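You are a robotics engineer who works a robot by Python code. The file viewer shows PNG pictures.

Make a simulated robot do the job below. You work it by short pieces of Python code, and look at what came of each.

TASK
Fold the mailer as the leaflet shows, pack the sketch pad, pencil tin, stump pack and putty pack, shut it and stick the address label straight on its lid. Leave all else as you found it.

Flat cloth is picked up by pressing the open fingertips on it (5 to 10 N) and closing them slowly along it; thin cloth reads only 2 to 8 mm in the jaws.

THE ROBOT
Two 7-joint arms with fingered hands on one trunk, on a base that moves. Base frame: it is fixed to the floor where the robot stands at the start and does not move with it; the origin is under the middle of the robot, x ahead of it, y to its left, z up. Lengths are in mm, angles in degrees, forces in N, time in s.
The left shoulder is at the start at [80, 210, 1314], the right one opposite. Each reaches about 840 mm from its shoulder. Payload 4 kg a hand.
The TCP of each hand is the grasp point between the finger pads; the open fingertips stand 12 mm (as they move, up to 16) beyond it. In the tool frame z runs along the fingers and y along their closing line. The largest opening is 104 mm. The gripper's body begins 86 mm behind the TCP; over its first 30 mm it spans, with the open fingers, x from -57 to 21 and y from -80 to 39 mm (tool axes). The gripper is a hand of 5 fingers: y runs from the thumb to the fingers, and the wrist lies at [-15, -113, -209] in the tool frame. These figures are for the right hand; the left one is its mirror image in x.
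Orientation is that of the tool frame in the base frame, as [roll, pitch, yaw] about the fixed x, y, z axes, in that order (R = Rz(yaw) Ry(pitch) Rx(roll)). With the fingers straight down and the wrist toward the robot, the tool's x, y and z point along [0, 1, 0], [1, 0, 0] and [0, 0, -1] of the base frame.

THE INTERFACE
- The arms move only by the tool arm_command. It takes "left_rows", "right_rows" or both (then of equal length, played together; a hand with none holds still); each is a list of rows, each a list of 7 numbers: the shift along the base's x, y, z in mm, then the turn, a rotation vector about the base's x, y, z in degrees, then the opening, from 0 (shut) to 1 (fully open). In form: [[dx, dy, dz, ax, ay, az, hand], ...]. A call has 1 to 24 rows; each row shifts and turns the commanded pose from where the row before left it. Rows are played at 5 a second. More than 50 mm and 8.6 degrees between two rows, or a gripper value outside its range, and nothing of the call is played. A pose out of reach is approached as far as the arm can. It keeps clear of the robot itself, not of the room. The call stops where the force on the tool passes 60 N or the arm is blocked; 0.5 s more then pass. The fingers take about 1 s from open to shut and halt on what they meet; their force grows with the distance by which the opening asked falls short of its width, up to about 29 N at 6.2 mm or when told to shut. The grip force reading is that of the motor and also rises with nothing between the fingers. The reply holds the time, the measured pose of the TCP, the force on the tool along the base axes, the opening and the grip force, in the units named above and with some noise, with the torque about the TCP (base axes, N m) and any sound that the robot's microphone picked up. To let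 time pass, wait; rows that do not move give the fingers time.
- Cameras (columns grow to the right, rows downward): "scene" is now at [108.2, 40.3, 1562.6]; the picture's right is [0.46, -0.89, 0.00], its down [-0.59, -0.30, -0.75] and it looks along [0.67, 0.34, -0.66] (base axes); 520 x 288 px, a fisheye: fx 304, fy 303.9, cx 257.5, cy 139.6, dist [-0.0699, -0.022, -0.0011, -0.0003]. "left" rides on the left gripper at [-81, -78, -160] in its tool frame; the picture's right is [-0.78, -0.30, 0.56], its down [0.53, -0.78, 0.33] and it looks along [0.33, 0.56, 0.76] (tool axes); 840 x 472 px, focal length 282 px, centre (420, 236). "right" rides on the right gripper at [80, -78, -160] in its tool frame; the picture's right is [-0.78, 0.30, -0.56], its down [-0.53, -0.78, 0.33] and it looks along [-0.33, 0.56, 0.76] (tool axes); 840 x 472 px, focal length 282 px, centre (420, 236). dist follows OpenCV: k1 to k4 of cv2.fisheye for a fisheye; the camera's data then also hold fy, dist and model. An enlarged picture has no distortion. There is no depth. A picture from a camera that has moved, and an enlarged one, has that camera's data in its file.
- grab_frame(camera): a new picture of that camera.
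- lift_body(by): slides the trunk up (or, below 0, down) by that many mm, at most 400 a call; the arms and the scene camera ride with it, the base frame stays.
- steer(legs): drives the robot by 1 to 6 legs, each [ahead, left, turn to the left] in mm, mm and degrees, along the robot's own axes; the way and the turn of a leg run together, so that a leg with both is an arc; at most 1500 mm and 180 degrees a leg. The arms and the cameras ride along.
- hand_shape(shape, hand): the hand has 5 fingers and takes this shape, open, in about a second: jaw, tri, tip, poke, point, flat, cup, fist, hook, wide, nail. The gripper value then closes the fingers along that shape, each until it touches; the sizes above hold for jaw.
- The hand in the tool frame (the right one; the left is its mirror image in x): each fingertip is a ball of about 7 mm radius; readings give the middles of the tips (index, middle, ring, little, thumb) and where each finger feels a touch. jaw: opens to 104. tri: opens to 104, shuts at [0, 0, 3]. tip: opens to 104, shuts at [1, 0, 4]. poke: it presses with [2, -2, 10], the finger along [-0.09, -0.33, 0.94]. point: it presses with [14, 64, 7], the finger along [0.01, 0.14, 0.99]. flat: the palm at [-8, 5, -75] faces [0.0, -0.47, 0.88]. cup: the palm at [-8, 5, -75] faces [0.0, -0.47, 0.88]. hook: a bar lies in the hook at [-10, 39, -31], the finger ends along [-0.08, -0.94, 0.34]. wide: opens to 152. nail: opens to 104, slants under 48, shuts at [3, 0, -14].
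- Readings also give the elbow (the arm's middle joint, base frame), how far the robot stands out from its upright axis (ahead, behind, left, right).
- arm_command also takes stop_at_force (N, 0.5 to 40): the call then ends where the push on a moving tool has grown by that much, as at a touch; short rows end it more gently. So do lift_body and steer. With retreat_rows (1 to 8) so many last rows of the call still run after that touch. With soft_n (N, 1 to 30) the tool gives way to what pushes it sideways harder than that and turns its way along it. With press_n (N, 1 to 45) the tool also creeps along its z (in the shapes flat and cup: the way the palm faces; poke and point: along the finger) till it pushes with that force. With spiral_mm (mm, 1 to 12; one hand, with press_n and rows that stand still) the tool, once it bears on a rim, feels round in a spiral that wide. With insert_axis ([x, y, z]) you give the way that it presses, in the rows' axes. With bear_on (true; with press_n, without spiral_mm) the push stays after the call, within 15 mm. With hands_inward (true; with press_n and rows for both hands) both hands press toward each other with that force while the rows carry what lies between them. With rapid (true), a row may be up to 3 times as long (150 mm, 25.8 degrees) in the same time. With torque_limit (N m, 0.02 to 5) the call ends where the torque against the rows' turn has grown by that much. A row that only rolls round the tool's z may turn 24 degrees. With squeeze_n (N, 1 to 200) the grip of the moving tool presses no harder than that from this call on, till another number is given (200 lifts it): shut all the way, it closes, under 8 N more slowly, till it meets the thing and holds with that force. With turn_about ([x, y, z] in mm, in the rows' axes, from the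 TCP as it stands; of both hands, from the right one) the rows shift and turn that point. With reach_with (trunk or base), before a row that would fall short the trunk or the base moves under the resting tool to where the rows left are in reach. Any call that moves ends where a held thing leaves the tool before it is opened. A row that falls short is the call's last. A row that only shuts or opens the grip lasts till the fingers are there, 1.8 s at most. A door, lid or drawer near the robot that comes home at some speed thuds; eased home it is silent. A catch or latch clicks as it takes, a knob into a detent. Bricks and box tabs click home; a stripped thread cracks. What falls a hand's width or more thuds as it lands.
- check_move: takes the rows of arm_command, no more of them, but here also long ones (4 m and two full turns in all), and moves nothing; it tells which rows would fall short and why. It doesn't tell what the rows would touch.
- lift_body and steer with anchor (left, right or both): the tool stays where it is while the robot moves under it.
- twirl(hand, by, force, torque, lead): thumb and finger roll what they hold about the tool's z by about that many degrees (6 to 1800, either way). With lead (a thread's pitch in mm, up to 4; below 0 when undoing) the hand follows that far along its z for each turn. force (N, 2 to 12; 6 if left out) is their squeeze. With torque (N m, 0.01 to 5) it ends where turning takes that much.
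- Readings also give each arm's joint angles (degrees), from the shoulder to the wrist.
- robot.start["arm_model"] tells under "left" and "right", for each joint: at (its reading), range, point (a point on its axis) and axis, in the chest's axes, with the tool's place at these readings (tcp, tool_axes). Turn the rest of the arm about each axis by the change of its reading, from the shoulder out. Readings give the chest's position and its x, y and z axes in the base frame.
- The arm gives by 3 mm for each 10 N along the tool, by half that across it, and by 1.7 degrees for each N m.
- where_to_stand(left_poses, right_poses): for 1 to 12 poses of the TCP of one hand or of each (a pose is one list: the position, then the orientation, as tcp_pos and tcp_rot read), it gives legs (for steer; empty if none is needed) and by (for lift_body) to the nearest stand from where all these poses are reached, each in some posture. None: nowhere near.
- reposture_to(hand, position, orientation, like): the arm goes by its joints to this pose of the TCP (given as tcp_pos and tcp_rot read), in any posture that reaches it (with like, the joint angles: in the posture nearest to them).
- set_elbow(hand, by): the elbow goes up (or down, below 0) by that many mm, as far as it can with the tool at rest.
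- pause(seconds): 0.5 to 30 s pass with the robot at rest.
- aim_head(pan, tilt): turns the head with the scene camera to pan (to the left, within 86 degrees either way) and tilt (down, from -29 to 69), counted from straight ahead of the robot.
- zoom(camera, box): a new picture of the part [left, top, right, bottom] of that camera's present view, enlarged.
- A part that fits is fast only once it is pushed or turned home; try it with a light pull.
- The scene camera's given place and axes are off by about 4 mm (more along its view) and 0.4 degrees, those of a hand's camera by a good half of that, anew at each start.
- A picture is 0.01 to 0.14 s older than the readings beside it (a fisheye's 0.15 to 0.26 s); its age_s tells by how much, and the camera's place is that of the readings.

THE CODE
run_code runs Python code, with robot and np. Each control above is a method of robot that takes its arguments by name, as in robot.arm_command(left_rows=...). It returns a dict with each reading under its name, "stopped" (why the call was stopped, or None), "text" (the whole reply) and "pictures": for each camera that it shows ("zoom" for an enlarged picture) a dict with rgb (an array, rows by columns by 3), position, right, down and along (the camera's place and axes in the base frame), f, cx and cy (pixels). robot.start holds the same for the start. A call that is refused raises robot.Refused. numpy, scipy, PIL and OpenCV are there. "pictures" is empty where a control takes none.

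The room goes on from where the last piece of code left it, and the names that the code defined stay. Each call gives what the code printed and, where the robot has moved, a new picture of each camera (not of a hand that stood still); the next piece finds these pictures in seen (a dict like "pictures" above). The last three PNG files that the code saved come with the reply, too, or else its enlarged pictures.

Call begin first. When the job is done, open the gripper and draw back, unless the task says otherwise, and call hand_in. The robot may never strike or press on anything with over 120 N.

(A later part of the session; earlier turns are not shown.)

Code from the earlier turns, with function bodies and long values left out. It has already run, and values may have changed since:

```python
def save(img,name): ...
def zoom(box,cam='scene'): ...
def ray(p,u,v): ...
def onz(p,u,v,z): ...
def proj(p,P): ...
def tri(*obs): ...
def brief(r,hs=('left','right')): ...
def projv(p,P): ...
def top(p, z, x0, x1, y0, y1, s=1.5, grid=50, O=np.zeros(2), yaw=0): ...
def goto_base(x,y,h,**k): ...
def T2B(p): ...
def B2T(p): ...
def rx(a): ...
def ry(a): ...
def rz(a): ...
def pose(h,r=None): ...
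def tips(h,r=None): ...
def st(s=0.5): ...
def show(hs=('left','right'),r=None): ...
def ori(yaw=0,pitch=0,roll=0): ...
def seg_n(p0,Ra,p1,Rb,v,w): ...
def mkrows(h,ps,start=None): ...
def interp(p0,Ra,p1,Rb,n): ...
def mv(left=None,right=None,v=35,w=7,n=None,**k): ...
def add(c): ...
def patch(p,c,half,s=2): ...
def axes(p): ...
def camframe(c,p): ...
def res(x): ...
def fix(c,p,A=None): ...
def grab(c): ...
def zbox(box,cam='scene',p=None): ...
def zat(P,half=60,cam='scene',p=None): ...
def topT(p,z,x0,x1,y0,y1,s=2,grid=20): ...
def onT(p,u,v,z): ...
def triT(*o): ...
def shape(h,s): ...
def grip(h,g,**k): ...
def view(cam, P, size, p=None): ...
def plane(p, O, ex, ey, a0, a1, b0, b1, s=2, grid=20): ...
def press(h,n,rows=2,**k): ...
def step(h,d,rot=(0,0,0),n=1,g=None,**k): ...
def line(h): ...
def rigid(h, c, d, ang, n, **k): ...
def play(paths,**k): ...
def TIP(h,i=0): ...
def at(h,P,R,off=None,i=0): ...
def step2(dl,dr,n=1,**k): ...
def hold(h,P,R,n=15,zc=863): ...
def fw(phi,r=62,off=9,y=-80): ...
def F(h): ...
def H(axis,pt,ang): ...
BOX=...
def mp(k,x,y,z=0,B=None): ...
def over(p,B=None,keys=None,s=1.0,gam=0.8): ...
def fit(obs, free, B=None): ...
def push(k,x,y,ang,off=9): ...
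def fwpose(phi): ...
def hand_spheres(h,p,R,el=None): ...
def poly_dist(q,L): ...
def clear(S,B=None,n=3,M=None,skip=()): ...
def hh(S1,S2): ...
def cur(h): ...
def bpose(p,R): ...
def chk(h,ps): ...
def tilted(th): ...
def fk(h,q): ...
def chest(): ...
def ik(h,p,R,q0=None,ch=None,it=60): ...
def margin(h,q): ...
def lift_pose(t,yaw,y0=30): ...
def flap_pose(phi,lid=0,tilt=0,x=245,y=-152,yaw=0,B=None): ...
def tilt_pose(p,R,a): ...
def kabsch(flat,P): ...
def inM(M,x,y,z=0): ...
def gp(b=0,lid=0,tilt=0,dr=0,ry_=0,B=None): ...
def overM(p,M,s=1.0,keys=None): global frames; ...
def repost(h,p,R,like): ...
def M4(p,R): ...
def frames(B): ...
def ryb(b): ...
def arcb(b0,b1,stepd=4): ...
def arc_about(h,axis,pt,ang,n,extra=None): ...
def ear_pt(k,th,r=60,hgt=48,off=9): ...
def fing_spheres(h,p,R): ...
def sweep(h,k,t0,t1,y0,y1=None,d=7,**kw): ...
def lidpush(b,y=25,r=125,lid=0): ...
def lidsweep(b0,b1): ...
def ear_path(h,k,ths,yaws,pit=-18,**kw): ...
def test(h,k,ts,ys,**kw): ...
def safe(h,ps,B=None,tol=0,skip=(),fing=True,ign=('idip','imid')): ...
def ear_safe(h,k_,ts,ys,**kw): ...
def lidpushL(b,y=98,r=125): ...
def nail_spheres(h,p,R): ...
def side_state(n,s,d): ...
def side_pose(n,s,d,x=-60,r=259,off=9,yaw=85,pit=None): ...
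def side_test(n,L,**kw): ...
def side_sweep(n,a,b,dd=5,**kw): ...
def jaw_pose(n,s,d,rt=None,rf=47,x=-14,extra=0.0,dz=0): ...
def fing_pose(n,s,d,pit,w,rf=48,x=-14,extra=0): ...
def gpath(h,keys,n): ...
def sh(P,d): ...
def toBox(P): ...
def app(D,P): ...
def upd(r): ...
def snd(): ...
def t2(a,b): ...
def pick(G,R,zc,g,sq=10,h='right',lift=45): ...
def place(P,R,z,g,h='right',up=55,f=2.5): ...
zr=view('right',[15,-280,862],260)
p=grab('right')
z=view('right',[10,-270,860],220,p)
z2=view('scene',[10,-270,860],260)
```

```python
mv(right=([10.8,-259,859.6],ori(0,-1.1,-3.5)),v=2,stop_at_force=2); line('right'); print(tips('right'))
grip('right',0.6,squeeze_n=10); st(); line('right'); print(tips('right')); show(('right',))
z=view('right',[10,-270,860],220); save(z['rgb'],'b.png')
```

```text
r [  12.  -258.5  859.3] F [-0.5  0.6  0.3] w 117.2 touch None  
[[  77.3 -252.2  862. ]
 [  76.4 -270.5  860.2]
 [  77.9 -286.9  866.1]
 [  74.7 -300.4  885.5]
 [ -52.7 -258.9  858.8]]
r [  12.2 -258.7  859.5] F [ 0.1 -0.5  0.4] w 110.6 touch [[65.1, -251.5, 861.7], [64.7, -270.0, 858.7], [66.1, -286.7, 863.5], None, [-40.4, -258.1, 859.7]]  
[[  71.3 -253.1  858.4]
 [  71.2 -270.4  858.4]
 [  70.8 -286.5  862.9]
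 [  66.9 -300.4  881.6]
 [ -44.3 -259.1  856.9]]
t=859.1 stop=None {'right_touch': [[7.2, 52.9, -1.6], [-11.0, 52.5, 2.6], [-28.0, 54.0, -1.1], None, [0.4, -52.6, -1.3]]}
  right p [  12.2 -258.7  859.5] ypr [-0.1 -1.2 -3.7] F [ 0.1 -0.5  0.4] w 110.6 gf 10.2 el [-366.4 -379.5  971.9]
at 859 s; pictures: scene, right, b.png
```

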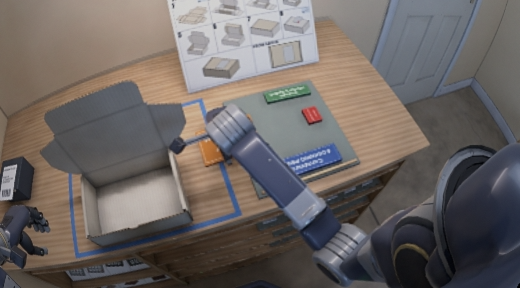

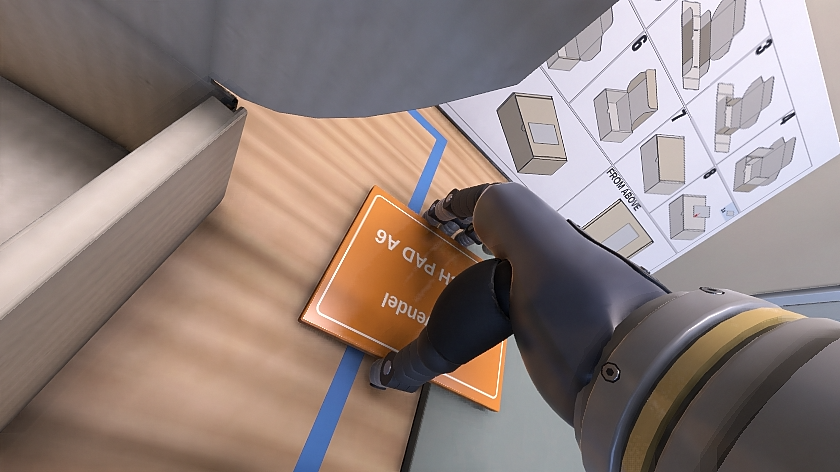

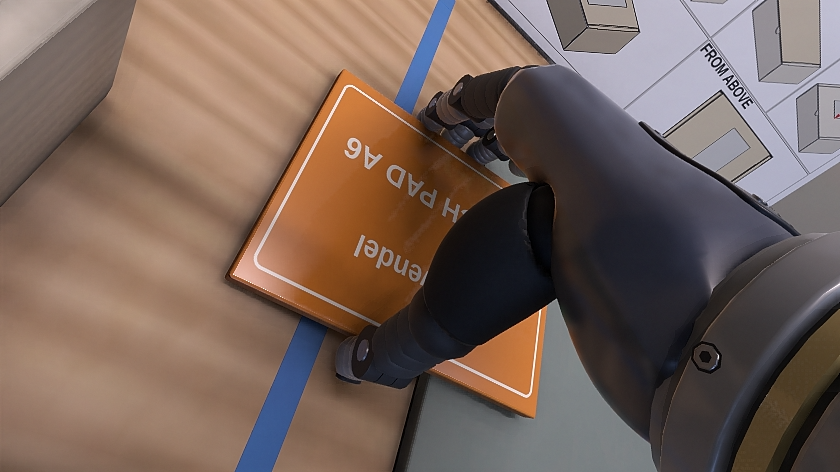

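```python
step('right',[0,0,15],n=6); st(); line('right'); show(('right',))
z=view('right',[10,-270,875],220); save(z['rgb'],'b.png')
```

```text
r [   9.8 -258.3  873.9] F [-0.6  0.  -0.3] w 110.5 touch [[63.6, -251.7, 877.0], [63.5, -269.2, 873.2], [64.1, -285.4, 877.6], None, [-41.8, -257.7, 874.7]]  
t=861.1 stop=None {'right_touch': [[6.7, 53.9, -2.4], [-10.5, 53.7, 2.5], [-27.0, 54.5, -0.9], None, [0.3, -51.5, -1.9]]}
  right p [   9.8 -258.3  873.9] ypr [-0.2 -1.2 -3.6] F [-0.6  0.  -0.3] w 110.5 gf 9.9 el [-361.2 -379.8  970. ]
at 861 s; pictures: scene, right, b.png
```

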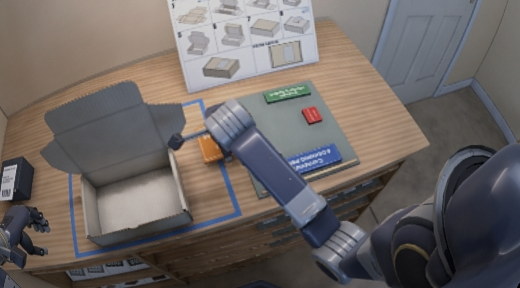

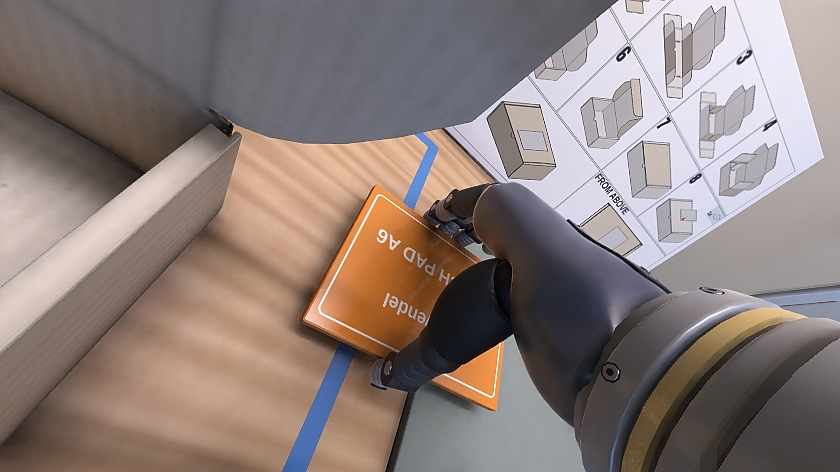

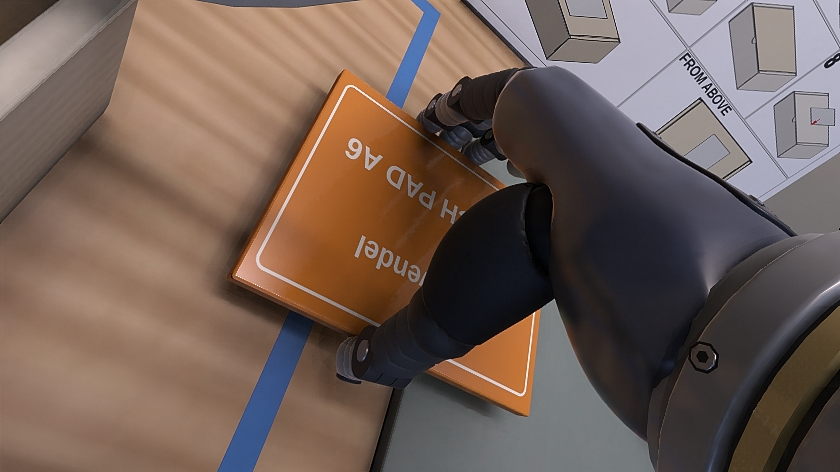

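```python
from scipy.optimize import least_squares
pz=z
def fitrect(pz,obs,L,W,x0):
    # obs: list of (u,v,lx,ly) ; pose params x,y,z,yaw,pitch,roll in T
    def res(q):
        R=rz(q[3])@ry(q[4])@rx(q[5]); o=[]
        for u,v,a,b in obs:
            uu,vv=proj(pz,T2B(q[:3]+R@np.array([a,b,0.]))); o+= [uu-u,vv-v]
        return o+[0.05*(q[4]-x0[4]),0.05*(q[5]-x0[5])]
    s=least_squares(res,np.array(x0,float)); return s.x,np.round(s.fun,1)
q,e=fitrect(pz,[(343,68,52.5,74),(229,277,-52.5,74),(529,413,-52.5,-74)],148,105,[10,-276,879,0,0,-5]); print(q,e)
p0,Rr=pose('right')
mv(right=([-20,-259,895],Rr),v=10); 
mv(right=([-87,-259,915],ori(0,-1.2,1.0)),v=12); line('right')
mv(right=([-87,-259,965],ori(0,-1.2,1.0)),v=12); line('right')
for P in ([-87,-150,965],[-87,0,965],[-87,0,900],[-87,0,862]):
    qq,e,el=ik('right',np.array(P,float),ori(0,-1.2,1.0)); S=hand_spheres('right',np.array(P,float),ori(0,-1.2,1.0),el)
    print(P,e,el,clear(S),hh(S,cur('left')))
```

```text
[  13.4 -277.4  875.5    1.    -1.2   -4.4] [-0.  -0.   0.  -0.   0.   0.  -0.1  0. ]
r [ -88.1 -258.8  911.8] F [ 0.2 -0.4 -1.4] w 99.3 touch [[-33.8, -252.6, 912.3], [-34.3, -269.0, 909.7], [-34.5, -286.4, 912.0], None, [-139.3, -258.4, 913.4]]  
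r [ -86.1 -259.7  968.1] F [ 0.8 -0.7 -0.6] w 106.7 touch [[-32.8, -252.6, 968.6], [-33.1, -271.0, 966.3], [-33.1, -287.4, 968.1], None, [-137.6, -260.6, 968.6]]  
[-87, -150, 965] 0.08691793847152011 [-340.3 -356.1  979.4] [(45, 'mcp', 'dr'), (47, 'mcp', 'lid'), (55, 'mcp', 'tuck')] (160, 'cam', 'cam')
[-87, 0, 965] 0.02592886161052058 [-282.1 -271.2 1027.9] [(45, 'mcp', 'lid'), (52, 'mcp', 'tuck'), (90, 'mcp', 'dl')] (47, 'cam', 'palm')
[-87, 0, 900] 0.05127285982708484 [-298.4 -288.1 1011.5] [(44, 'mcp', 'lid'), (68, 'mcp', 'b'), (72, 'cuff', 'f')] (45, 'cam', 'mcp')
[-87, 0, 862] 0.10110509640752094 [-305.7 -294.9 1005.5] [(35, 'cuff', 'f'), (44, 'mcp', 'lid'), (47, 'mcp', 'b')] (64, 'cam', 'mcp')
at 865 s; pictures: scene, right
```

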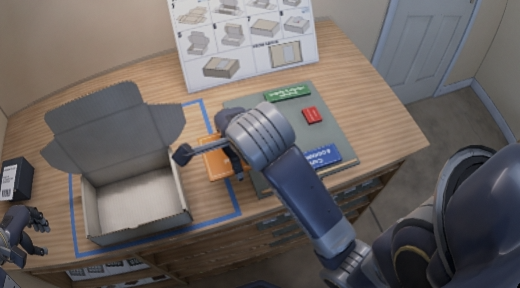

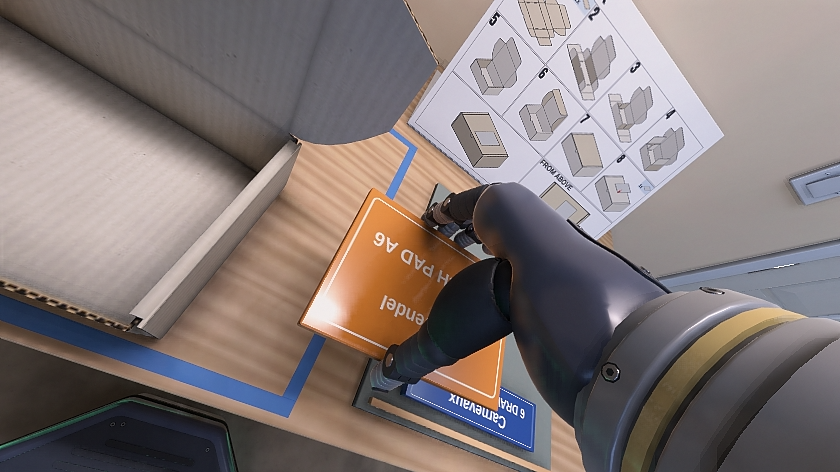

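```python
st(); line('right'); print(tips('right'))
mv(left=([-188,205,1013],None),v=20)
mv(right=([-87,1,965],ori(-1,-0.5,1.0)),v=18); st(); line('right')
p=grab('right'); o=over(p); 
z=view('right',[-85,-17,955],260,p); save(z['rgb'],'b.png')
```

```text
r [ -86.4 -259.3  968.5] F [ 0.3  0.1 -0.7] w 99.8 touch [[-33.4, -253.9, 969.6], [-33.6, -270.4, 966.6], [-32.2, -287.3, 968.6], None, [-138.4, -258.9, 969.8]]  
[[ -27.4 -253.6  966.8]
 [ -27.3 -270.5  966.2]
 [ -27.7 -286.5  969.4]
 [ -31.8 -302.7  987.2]
 [-144.1 -259.5  965.4]]
r [-88.3   3.3 963.5] F [-0.1  0.6 -0.9] w 100.0 touch [[-35.3, 8.5, 962.8], [-34.5, -8.5, 961.3], [-35.4, -25.0, 963.9], None, [-140.8, 4.9, 964.9]]
at 872 s; pictures: scene, right, left, b.png
```

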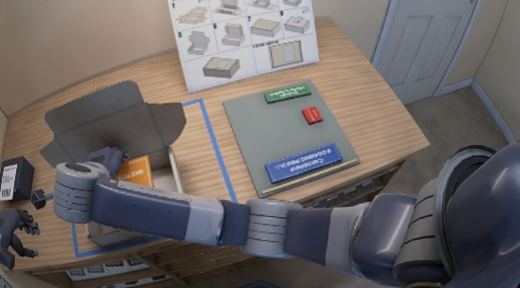

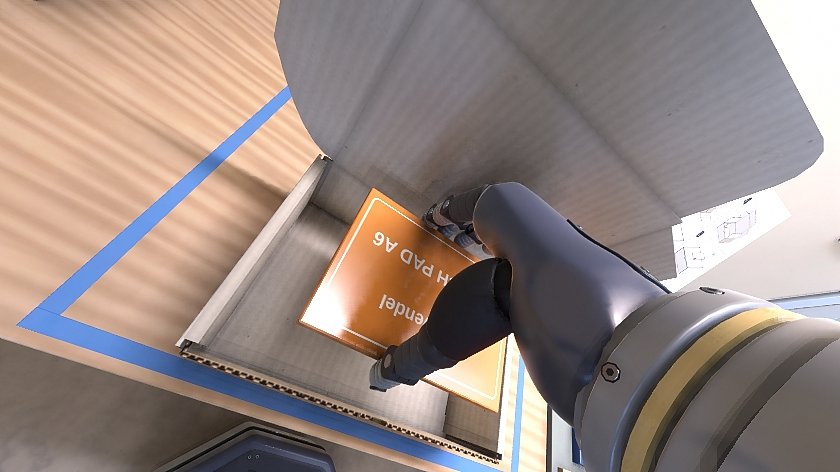

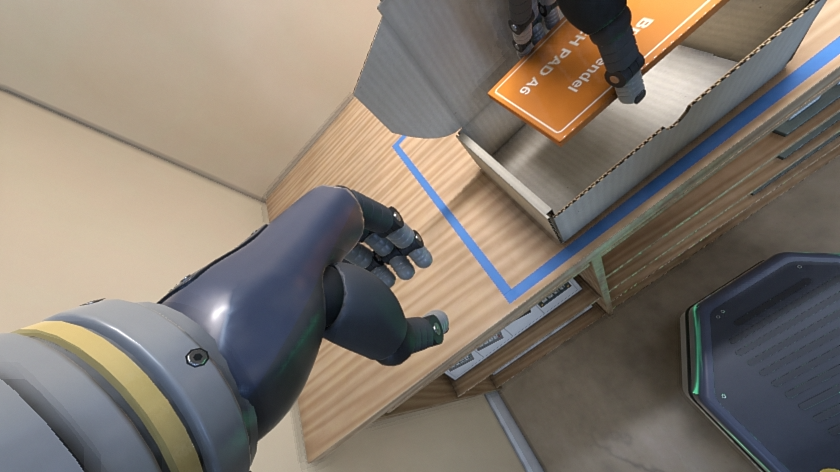

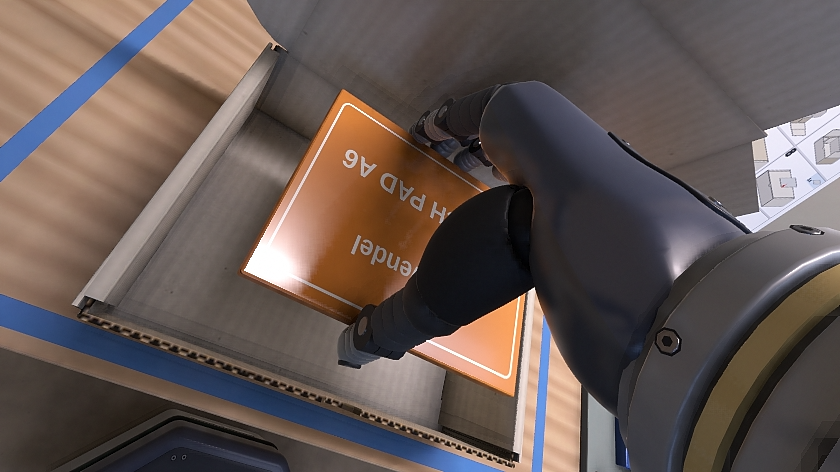

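```python
mv(right=([-86.5,1,915],ori(-1,-0.5,1.0)),v=6,stop_at_force=3); line('right')
mv(right=([-86.5,1,872],ori(-1,-0.5,1.0)),v=5,stop_at_force=3); st(); line('right'); print(tips('right'))
p=grab('left'); z=view('left',[-85,-17,900],300,p); save(z['rgb'],'b.png')
```

```text
r [-84.1  -1.8 914.3] F [ 0.3 -0.9 -0.7] w 99.9 touch [[-31.0, 2.3, 913.8], [-31.4, -13.5, 911.9], [-31.1, -29.7, 915.0], None, [-136.0, -2.1, 915.4]]  
r [-85.4   0.3 872.4] F [ 0.2 -0.3 -1.4] w 100.0 touch [[-32.7, 5.5, 872.5], [-32.4, -11.6, 869.9], [-33.0, -27.9, 872.6], None, [-137.9, 1.0, 874.1]]  
[[ -27.     5.4  870.6]
 [ -26.5  -11.6  869.2]
 [ -27.1  -27.7  872.5]
 [ -31.1  -43.8  890.4]
 [-143.4    1.   870.3]]
at 877 s; pictures: scene, right, b.png
```

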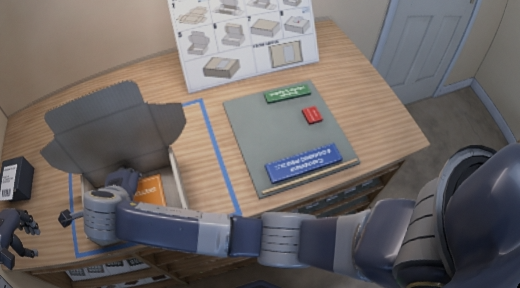

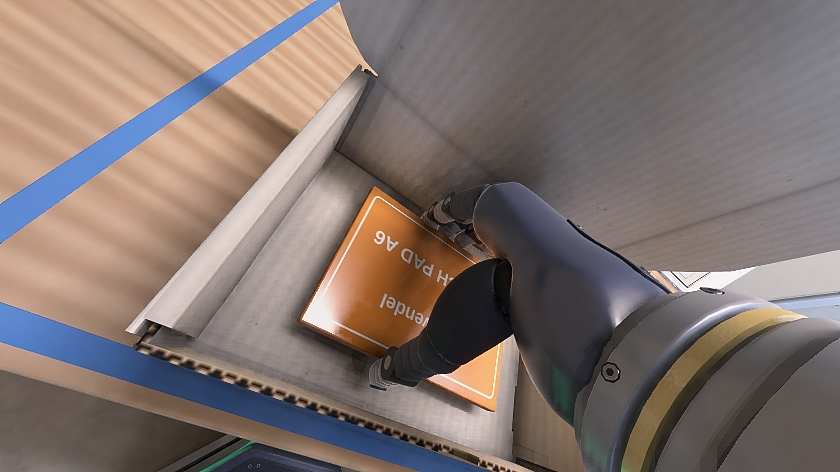

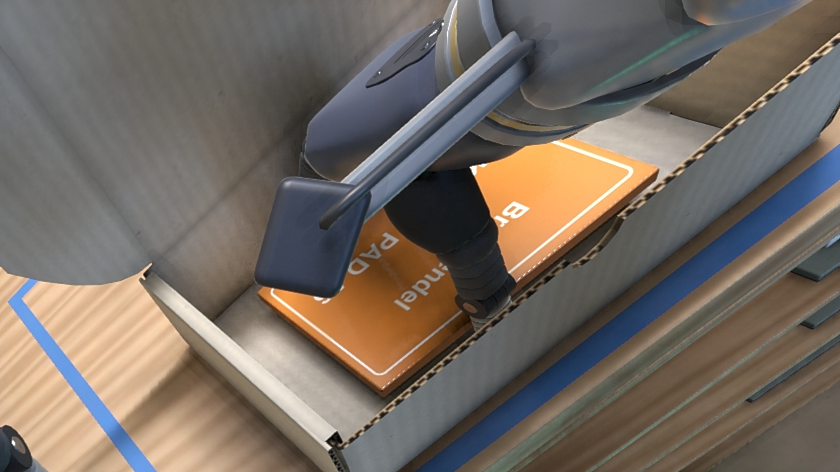

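```python
step('right',[0,0,-16],n=10,stop_at_force=2.5); line('right'); print(tips('right'))
grip('right',0.755); st(); line('right'); print(tips('right'))
step('right',[0,0,20],n=4); line('right')
z=view('right',[-85,-17,860],260); save(z['rgb'],'b.png')
```

```text
r [-87.7   0.1 862.6] F [-0.8 -0.1 -0.4] w 99.9 touch [[-35.3, 4.9, 862.7], [-28.8, -14.6, 855.5], [-34.6, -27.3, 862.2], None, [-138.9, 0.8, 864.6]] stopped in row 9 (right hand): the force on the tool changed by as much as was asked; the commanded pose now lies on the row's line, as far along as the tool got 
[[ -29.3    5.2  860.8]
 [ -27.2  -12.8  860. ]
 [ -29.4  -27.8  862.7]
 [ -33.4  -43.9  880.7]
 [-145.7    0.9  860.5]]
r [-87.8  -0.2 862.8] F [-0.2  0.1 -0.4] w 114.9 touch None  
[[ -23.4    4.3  863.5]
 [ -24.1  -11.9  862.5]
 [ -23.7  -30.   865.6]
 [ -26.4  -43.6  886.4]
 [-152.7    0.5  864.2]]
r [-86.2   0.8 884.2] F [0.  0.7 1. ] w 114.9 touch None
at 882 s; pictures: scene, right, b.png
```

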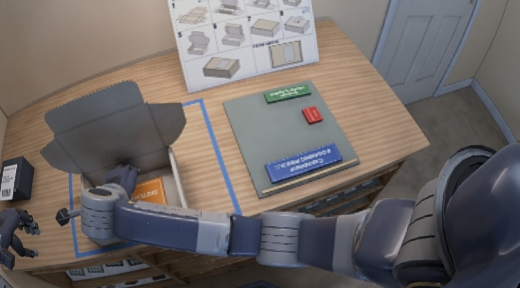

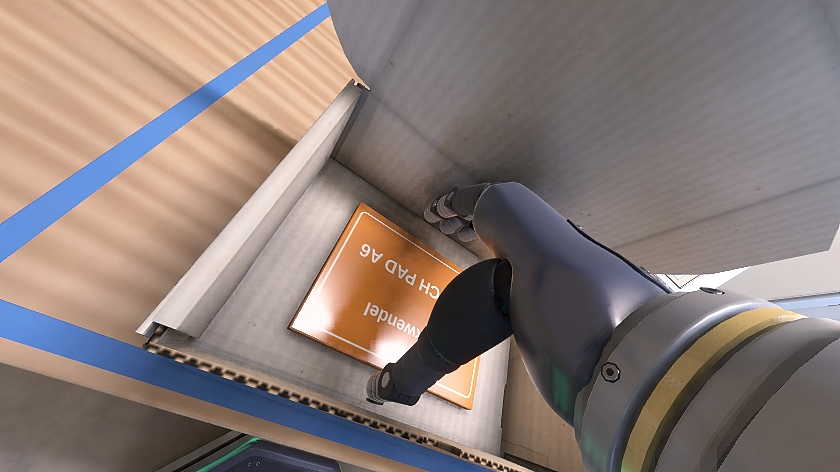

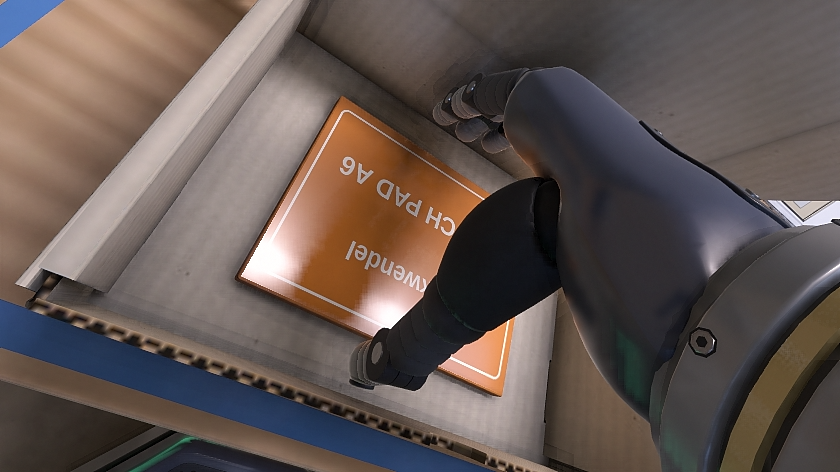

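```python
mv(right=([-87,0,965],ori()),v=15); shape('right','jaw'); grip('right',0.7)
mv(right=([-100,-400,965],ori()),v=35); st(); show(('right',))
p=grab('right'); z=view('right',[-114,-430,868],260,p); save(z['rgb'],'b.png'); pr=z
ps=view('scene',[-60,-430,868],380); save(topT(ps,868.5,-200,160,-600,-280,s=2.5),'c.png')
```

```text
t=889.5 stop=None {}
  right p [ -99.9 -400.2  965.6] ypr [ 0.3  0.  -0.3] F [-0.2  1.4 -0.4] w 73.4 gf 0.0 el [-425.5 -382.5  963.4]
at 889 s; pictures: scene, right, b.png, c.png
```

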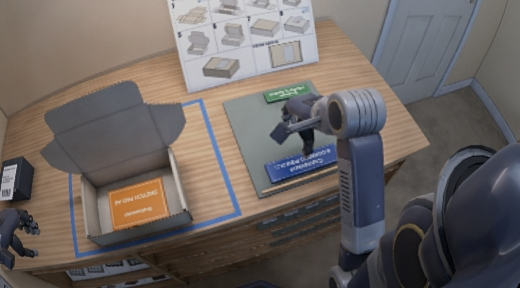

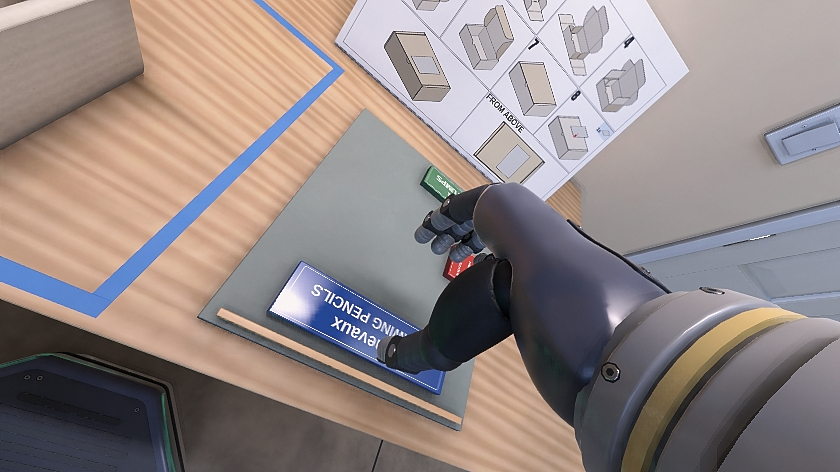

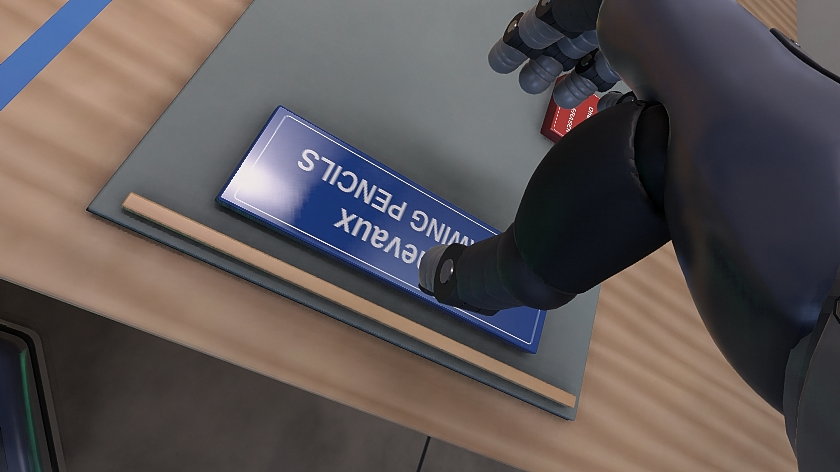

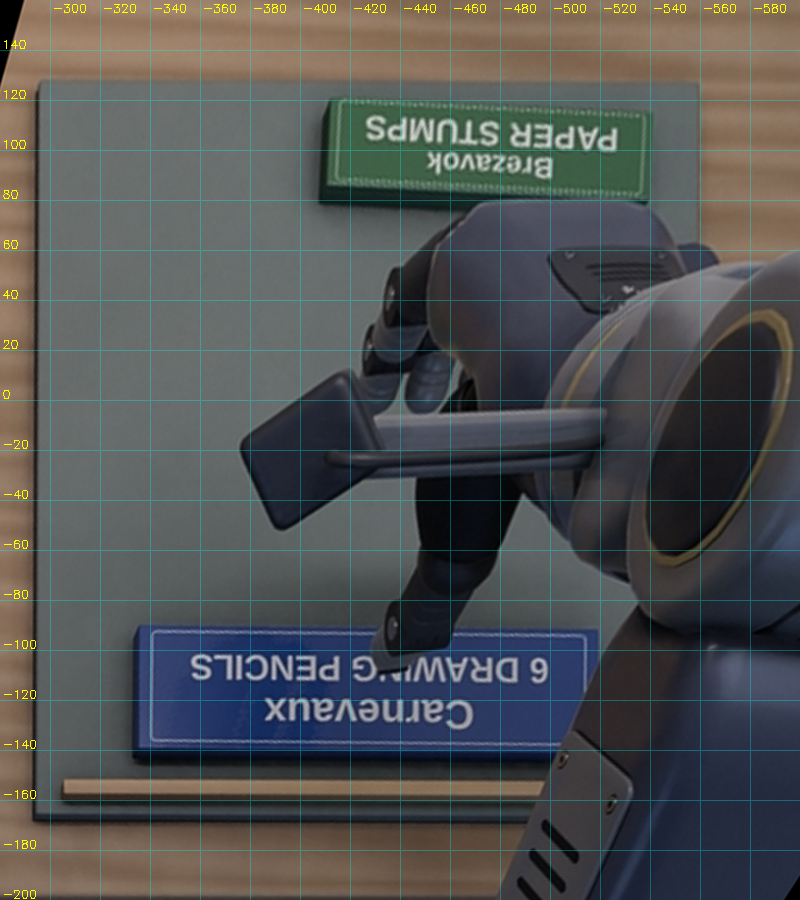

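```python
for uv in [(279,105),(218,197),(536,352)]: print(onT(pr,*uv,868.5), onT(pr,*uv,864.5))
for uv in [(131,192),(123,205),(576,396),(573,406)]: print('rail',onT(pr,*uv,865),onT(pr,*uv,861))
grip('right',0.68); st()
off=tips('right')-pose('right')[0]; print(off)
G=np.array([-147.5,-424,0])-np.array([off[4][0],off[4][1],0])
mv(right=(G+[0,0,890],ori()),v=20); st(); print(tips('right'))
z=view('right',[-130,-425,868],160); save(z['rgb'],'b.png')
```

```text
[ -90.4 -336.1  868.5] [ -89.  -336.3  864.5]
[-138.7 -335.7  868.5] [-138.  -336.   864.5]
[-140.2 -519.1  868.5] [-139.5 -522.2  864.5]
rail [-150.3 -306.8  865. ] [-149.8 -306.6  861. ]
rail [-155.6 -307.3  865. ] [-155.2 -307.1  861. ]
rail [-151.2 -556.1  865. ] [-150.7 -559.7  861. ]
rail [-156.4 -555.3  865. ] [-156.  -558.9  861. ]
[[ 43.5   5.1  -4.7]
 [ 42.8 -11.1  -4.1]
 [ 43.1 -27.   -0.4]
 [ 42.1 -41.   12.1]
 [-42.4  -0.3  -3.2]]
[[ -63.6 -417.5  883.5]
 [ -64.3 -433.7  884.1]
 [ -64.  -449.6  887.8]
 [ -65.  -463.7  900.3]
 [-149.5 -422.9  885. ]]
at 893 s; pictures: scene, right, b.png
```

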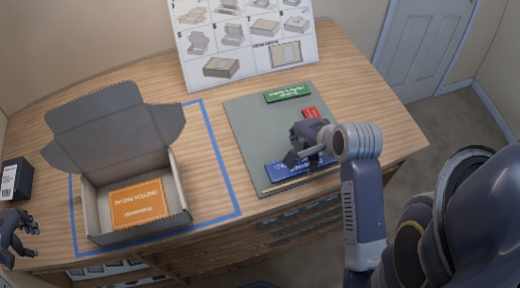

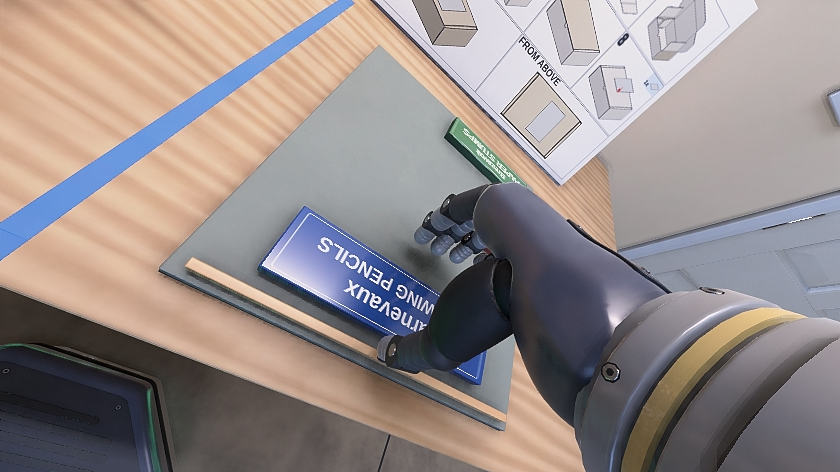

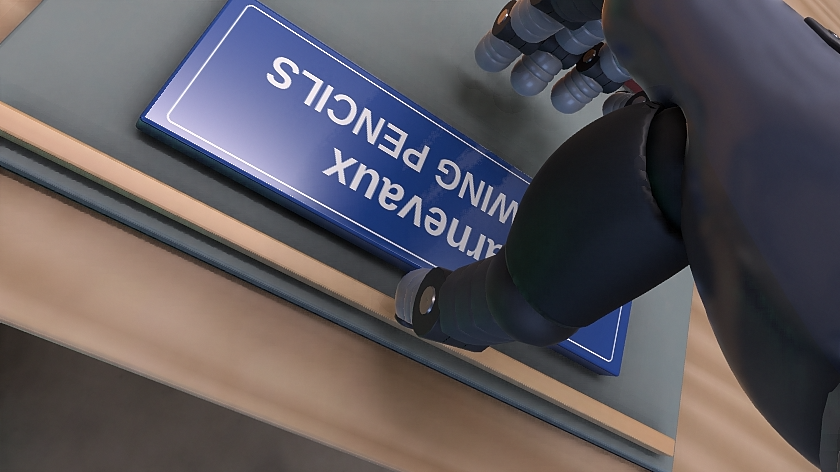

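```python
step('right',[2.5,-3.5,-4],n=2); st(); print(tips('right')[4])
step('right',[0,0,-11],n=8,stop_at_force=1.5); line('right'); print(tips('right'))
step('right',[5,0,0],n=4,stop_at_force=4); line('right'); print(tips('right')[4])
z=view('right',[-130,-425,868],160); save(z['rgb'],'b.png')
```

```text
[-145.8 -427.2  882. ]
r [-103.8 -425.8  877. ] F [ 0.5 -0.4  1.2] w 71.9 touch [None, None, None, None, [-151.4, -422.3, 866.5]] stopped in row 8 (right hand): the force on the tool changed by as much as was asked; the commanded pose now lies on the row's line, as far along as the tool got 
[[ -60.3 -420.6  872.2]
 [ -61.  -436.8  872.8]
 [ -60.7 -452.7  876.5]
 [ -61.7 -466.8  889. ]
 [-146.2 -426.   873.8]]
r [ -98.9 -426.5  876.9] F [-0.5  0.6  0.4] w 71.9 touch [None, None, None, None, [-137.7, -426.8, 868.2]]  
[-143.7 -427.1  874. ]
at 898 s; pictures: scene, right, b.png
```

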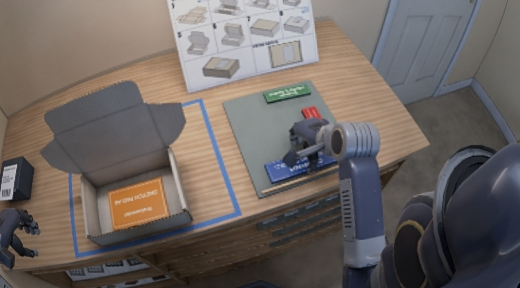

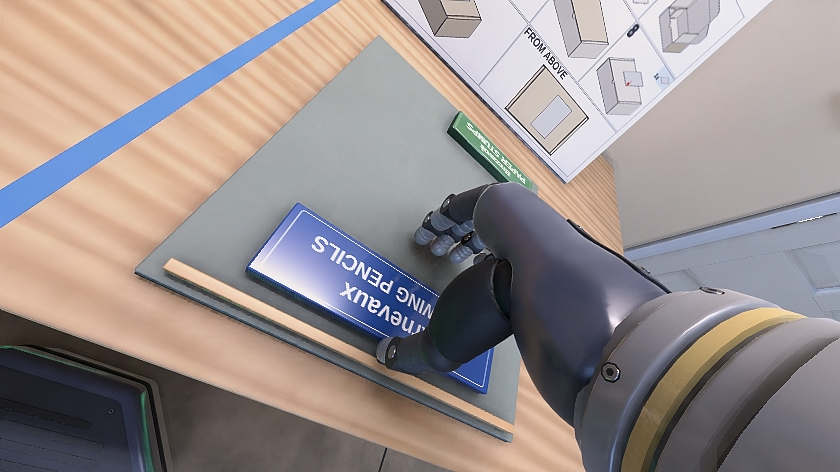

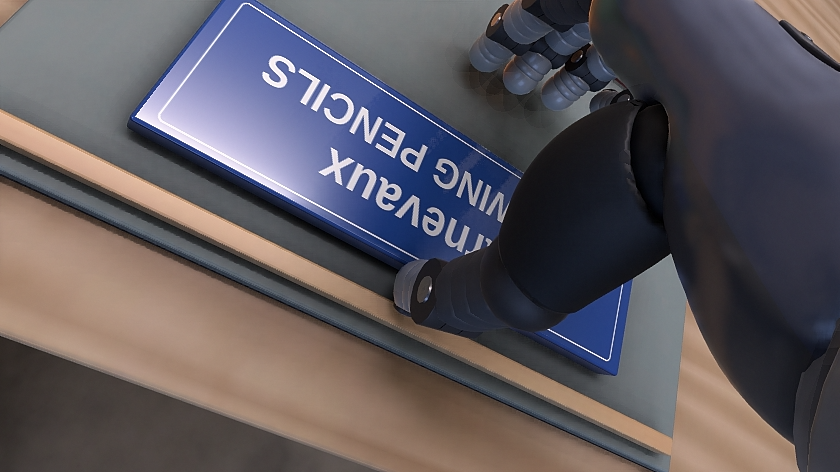

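```python
step('right',[7,0,-4],n=6,stop_at_force=4); line('right'); print(tips('right')[4])
step('right',[8,0,-2],n=5,stop_at_force=4); st(); line('right'); print(tips('right'))
z=view('right',[-120,-425,868],200); save(z['rgb'],'b.png')
```

```text
r [ -95.4 -425.8  875.9] F [-1.4 -1.2  2.1] w 71.1 touch [None, None, None, None, [-133.2, -426.8, 869.9]] stopped in row 6 (right hand): the force on the tool changed by as much as was asked; the commanded pose now lies on the row's line, as far along as the tool got 
[-137.2 -425.8  872.5]
r [ -86.9 -427.4  872.4] F [-0.4 -0.7  0. ] w 71.3 touch None  
[[ -43.4 -422.2  867.8]
 [ -44.  -438.4  868.3]
 [ -43.8 -454.3  872.1]
 [ -43.3 -468.9  884.9]
 [-128.3 -425.7  870.2]]
at 902 s; pictures: scene, right, b.png
```

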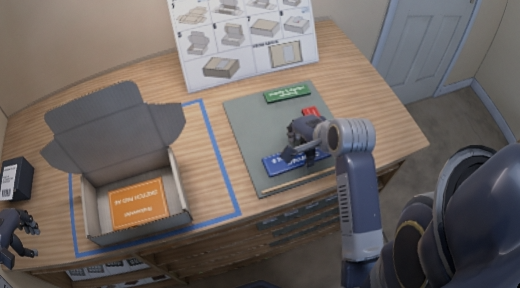

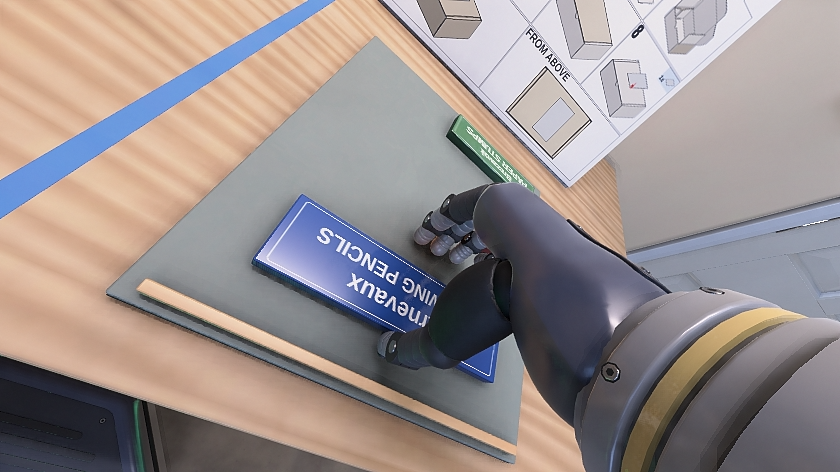

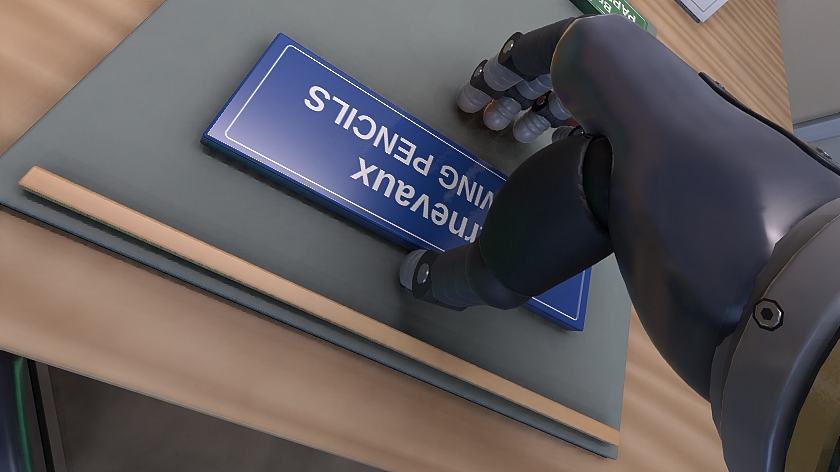

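```python
c=[onT(z,*uv,868.5) for uv in [(280,32),(203,134),(584,330)]]; print(c)
ctr=(c[0]+c[2])/2; d=c[1]-c[2]; yaw=np.degrees(np.arctan2(-d[0],d[1])); print(ctr,yaw)
Rg=ori(yaw,-1,0)
mv(right=([ctr[0],ctr[1]+4,873],Rg),v=5); grip('right',0.58)
mv(right=([ctr[0],ctr[1]+4,870.3],Rg),v=1.5,stop_at_force=2); line('right'); print(tips('right'))
grip('right',0,squeeze_n=10); st(); line('right'); print(tips('right')); pk=pose('right')
step('right',[0,0,15],n=5); st(); line('right')
z=view('right',[ctr[0],ctr[1],883],200); save(z['rgb'],'b.png')
```

```text
[array([ -71.8, -335.2,  868.5]), array([-120.4, -335.7,  868.5]), array([-117.5, -520.1,  868.5])]
[ -94.7 -427.7  868.5] 0.9093253534174504
r [ -96.  -424.7  870.5] F [-0.2  1.4  0.1] w 61.2 touch None  
[[ -57.3 -418.8  867.5]
 [ -59.5 -435.3  867.3]
 [ -58.1 -450.9  870.5]
 [ -59.7 -465.1  881.9]
 [-134.2 -425.6  867.1]]
r [ -95.9 -424.4  870.7] F [ 0.6  0.2 -0.5] w 44.5 touch [[-71.8, -418.1, 866.9], [-72.9, -434.6, 867.0], [-72.1, -451.9, 869.4], None, [-122.2, -424.7, 867.4]]  
[[ -67.  -418.3  867.2]
 [ -66.1 -434.1  867.2]
 [ -68.1 -452.7  871.4]
 [ -52.7 -466.8  883.3]
 [-127.9 -424.9  867.7]]
r [ -95.5 -424.9  886.2] F [ 0.4  0.4 -0.1] w 44.4 touch [[-71.0, -418.4, 883.8], [-71.8, -434.3, 882.5], [-72.6, -451.5, 884.4], None, [-121.1, -424.6, 882.6]]
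at 909 s; pictures: scene, right, b.png
```

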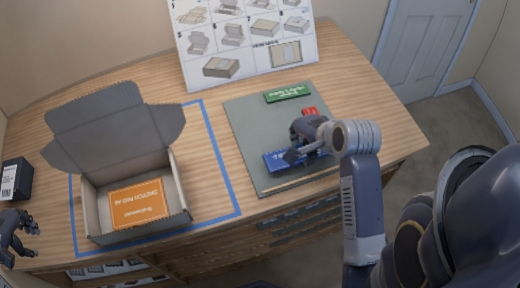

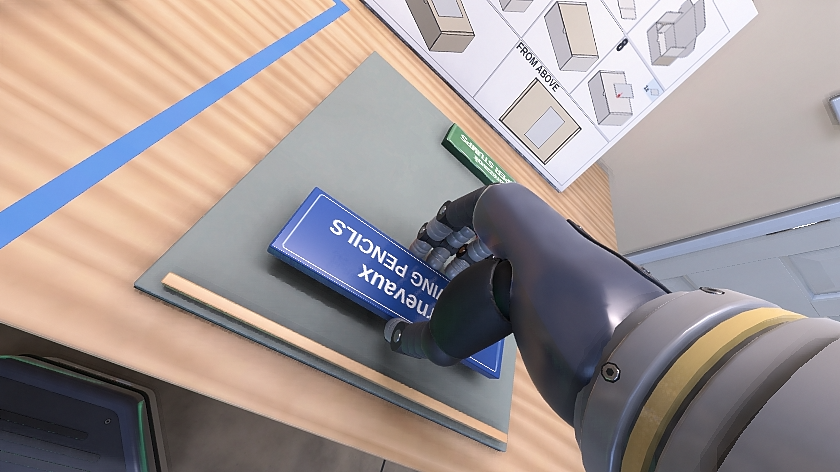

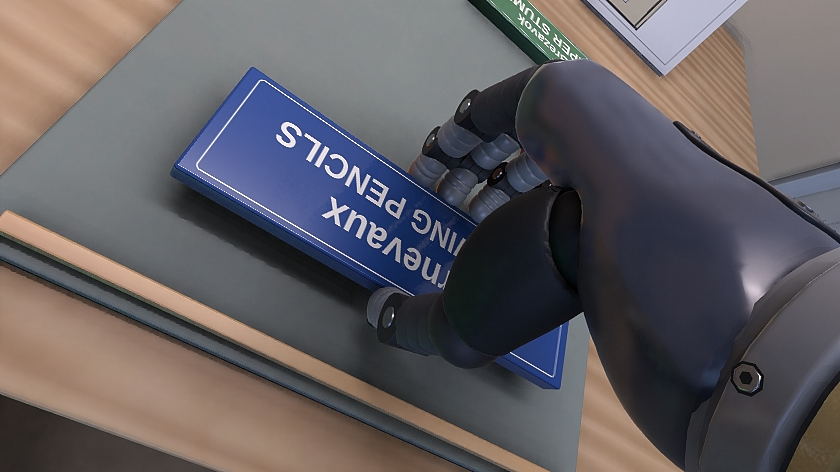

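```python
Rg=ori(0,-1,0)
mv(right=([-90,-424,965],Rg),v=15)
mv(right=([-74,-14,965],Rg),v=22); st(); line('right')
mv(right=([-73,-14,935],Rg),v=10); st(); line('right')
p=grab('right'); z=view('right',[-73,-17,930],300,p); save(z['rgb'],'b.png')
```

```text
r [-73.9 -13.5 962. ] F [ 0.1 -0.3 -0.7] w 44.0 touch [[-49.8, -7.4, 958.4], [-51.4, -24.9, 958.6], [-50.4, -39.8, 959.6], None, [-99.6, -13.5, 958.4]]  
r [-75.  -11.5 937.4] F [-0.7 -0.1 -1. ] w 44.0 touch [[-51.6, -5.9, 933.9], [-52.0, -22.3, 933.6], [-51.5, -38.9, 935.4], None, [-101.6, -12.1, 935.1]]
at 917 s; pictures: scene, right, b.png
```

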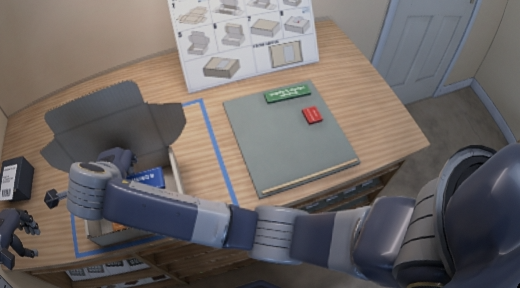

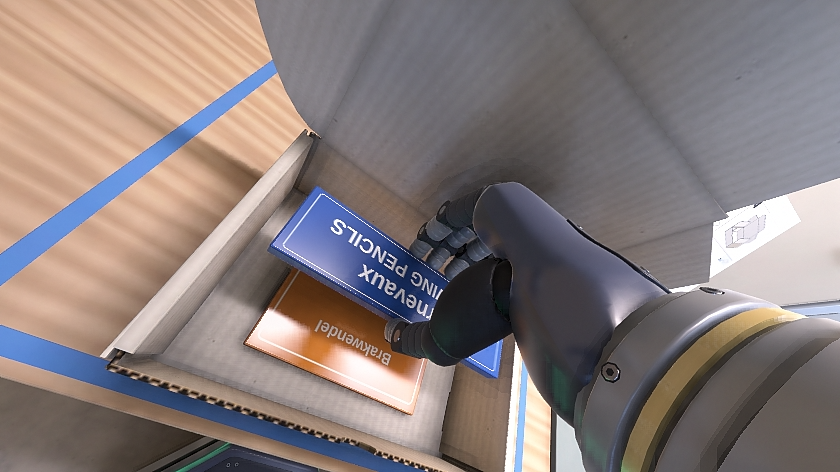

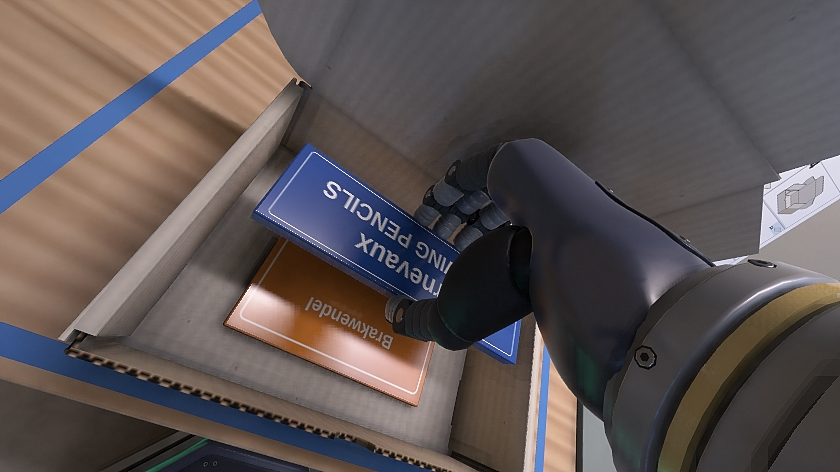

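```python
q,e=fitrect(z,[(309,144,24.5,92.5),(254,211,-24.5,92.5),(516,363,-24.5,-92.5)],185,50,[-75,-15,935,0,0,0]); print(q,e)
print([onT(z,*uv,860) for uv in [(224,323),(417,405)]])
save(over(z),'c.png')
mv(right=([-73,-14.5,885],Rg),v=5,stop_at_force=2.5); st(); line('right')
step('right',[0,0,-16],n=10,stop_at_force=2.5); line('right'); print(tips('right'))
```

```text
[-74.4 -16.  930.6  -2.3  -6.5  -3.4] [-0.6 -0.2  0.5  0.1 -0.   0.2 -0.3 -0.2]
[array([-139.5,   57. ,  860. ]), array([-140.7,  -89.6,  860. ])]
OFF right [ 3.1 -4.5 -3. ] 0.3 ["right joints allow a turn about the tool's z of: [80.0, -160.0]"]
r [-70.1 -18.9 882.1] F [ 0.4 -0.2 -0.8] w 44.0 touch [[-46.3, -11.8, 878.2], [-46.5, -29.6, 879.0], [-47.6, -47.1, 879.2], None, [-96.1, -18.5, 879.0]]  
r [-72.5 -16.2 873.6] F [-0.6 -0.9 -0.5] w 44.3 touch [[-49.1, -10.8, 870.2], [-49.6, -27.4, 870.2], [-50.0, -43.0, 871.9], None, [-98.8, -16.1, 869.9]] stopped in row 8 (right hand): the force on the tool changed by as much as was asked; the commanded pose now lies on the row's line, as far along as the tool got 
[[ -44.3  -10.5  869.6]
 [ -42.9  -26.5  870.2]
 [ -45.   -43.4  874.6]
 [ -30.2  -59.3  886.6]
 [-104.5  -16.1  869.5]]
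at 922 s; pictures: scene, right, c.png
```

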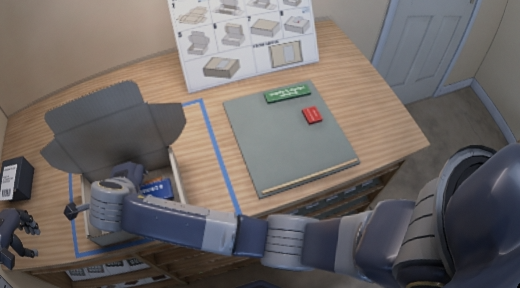

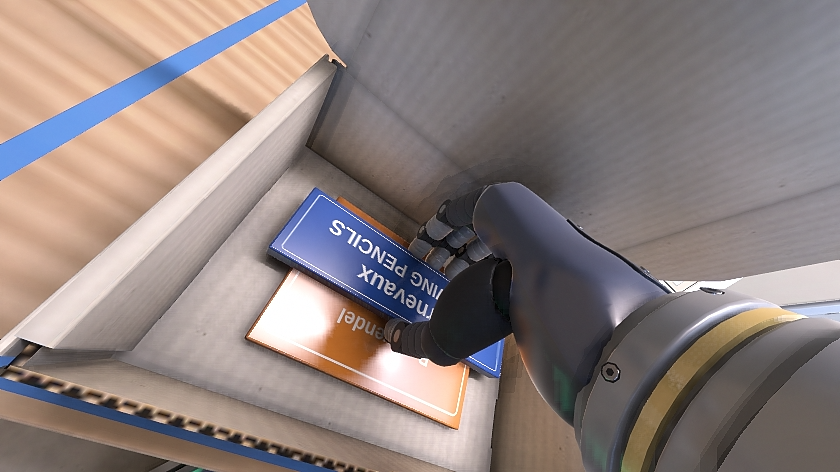

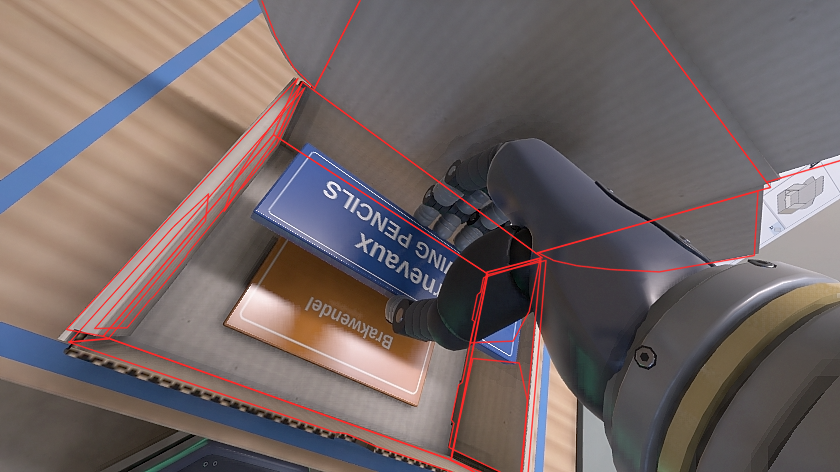

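```python
grip('right',0.56); st(); line('right')
step('right',[-3,0,25],n=4)
z=view('right',[-73,-17,870],260); save(z['rgb'],'a.png'); zt=z
mv(right=([-87,-14,965],ori()),v=20)
mv(right=([-87,-330,965],ori()),v=40)
grip('right',0.5)
mv(right=([70,-440,950],ori()),v=35); st(); show(('right',))
p=grab('right'); z=view('right',[70,-480,868],220,p); save(z['rgb'],'b.png')
```

```text
r [-70.5 -15.7 873.9] F [-0.1  1.   0.4] w 58.3 touch None  
t=932.8 stop=None {}
  right p [  68.4 -438.2  949.3] ypr [-0.2 -0.  -0.4] F [-0.1 -0.1  0.6] w 51.9 gf 0.0 el [-296.2 -404.3  998.1]
at 933 s; pictures: scene, right, a.png, b.png
```

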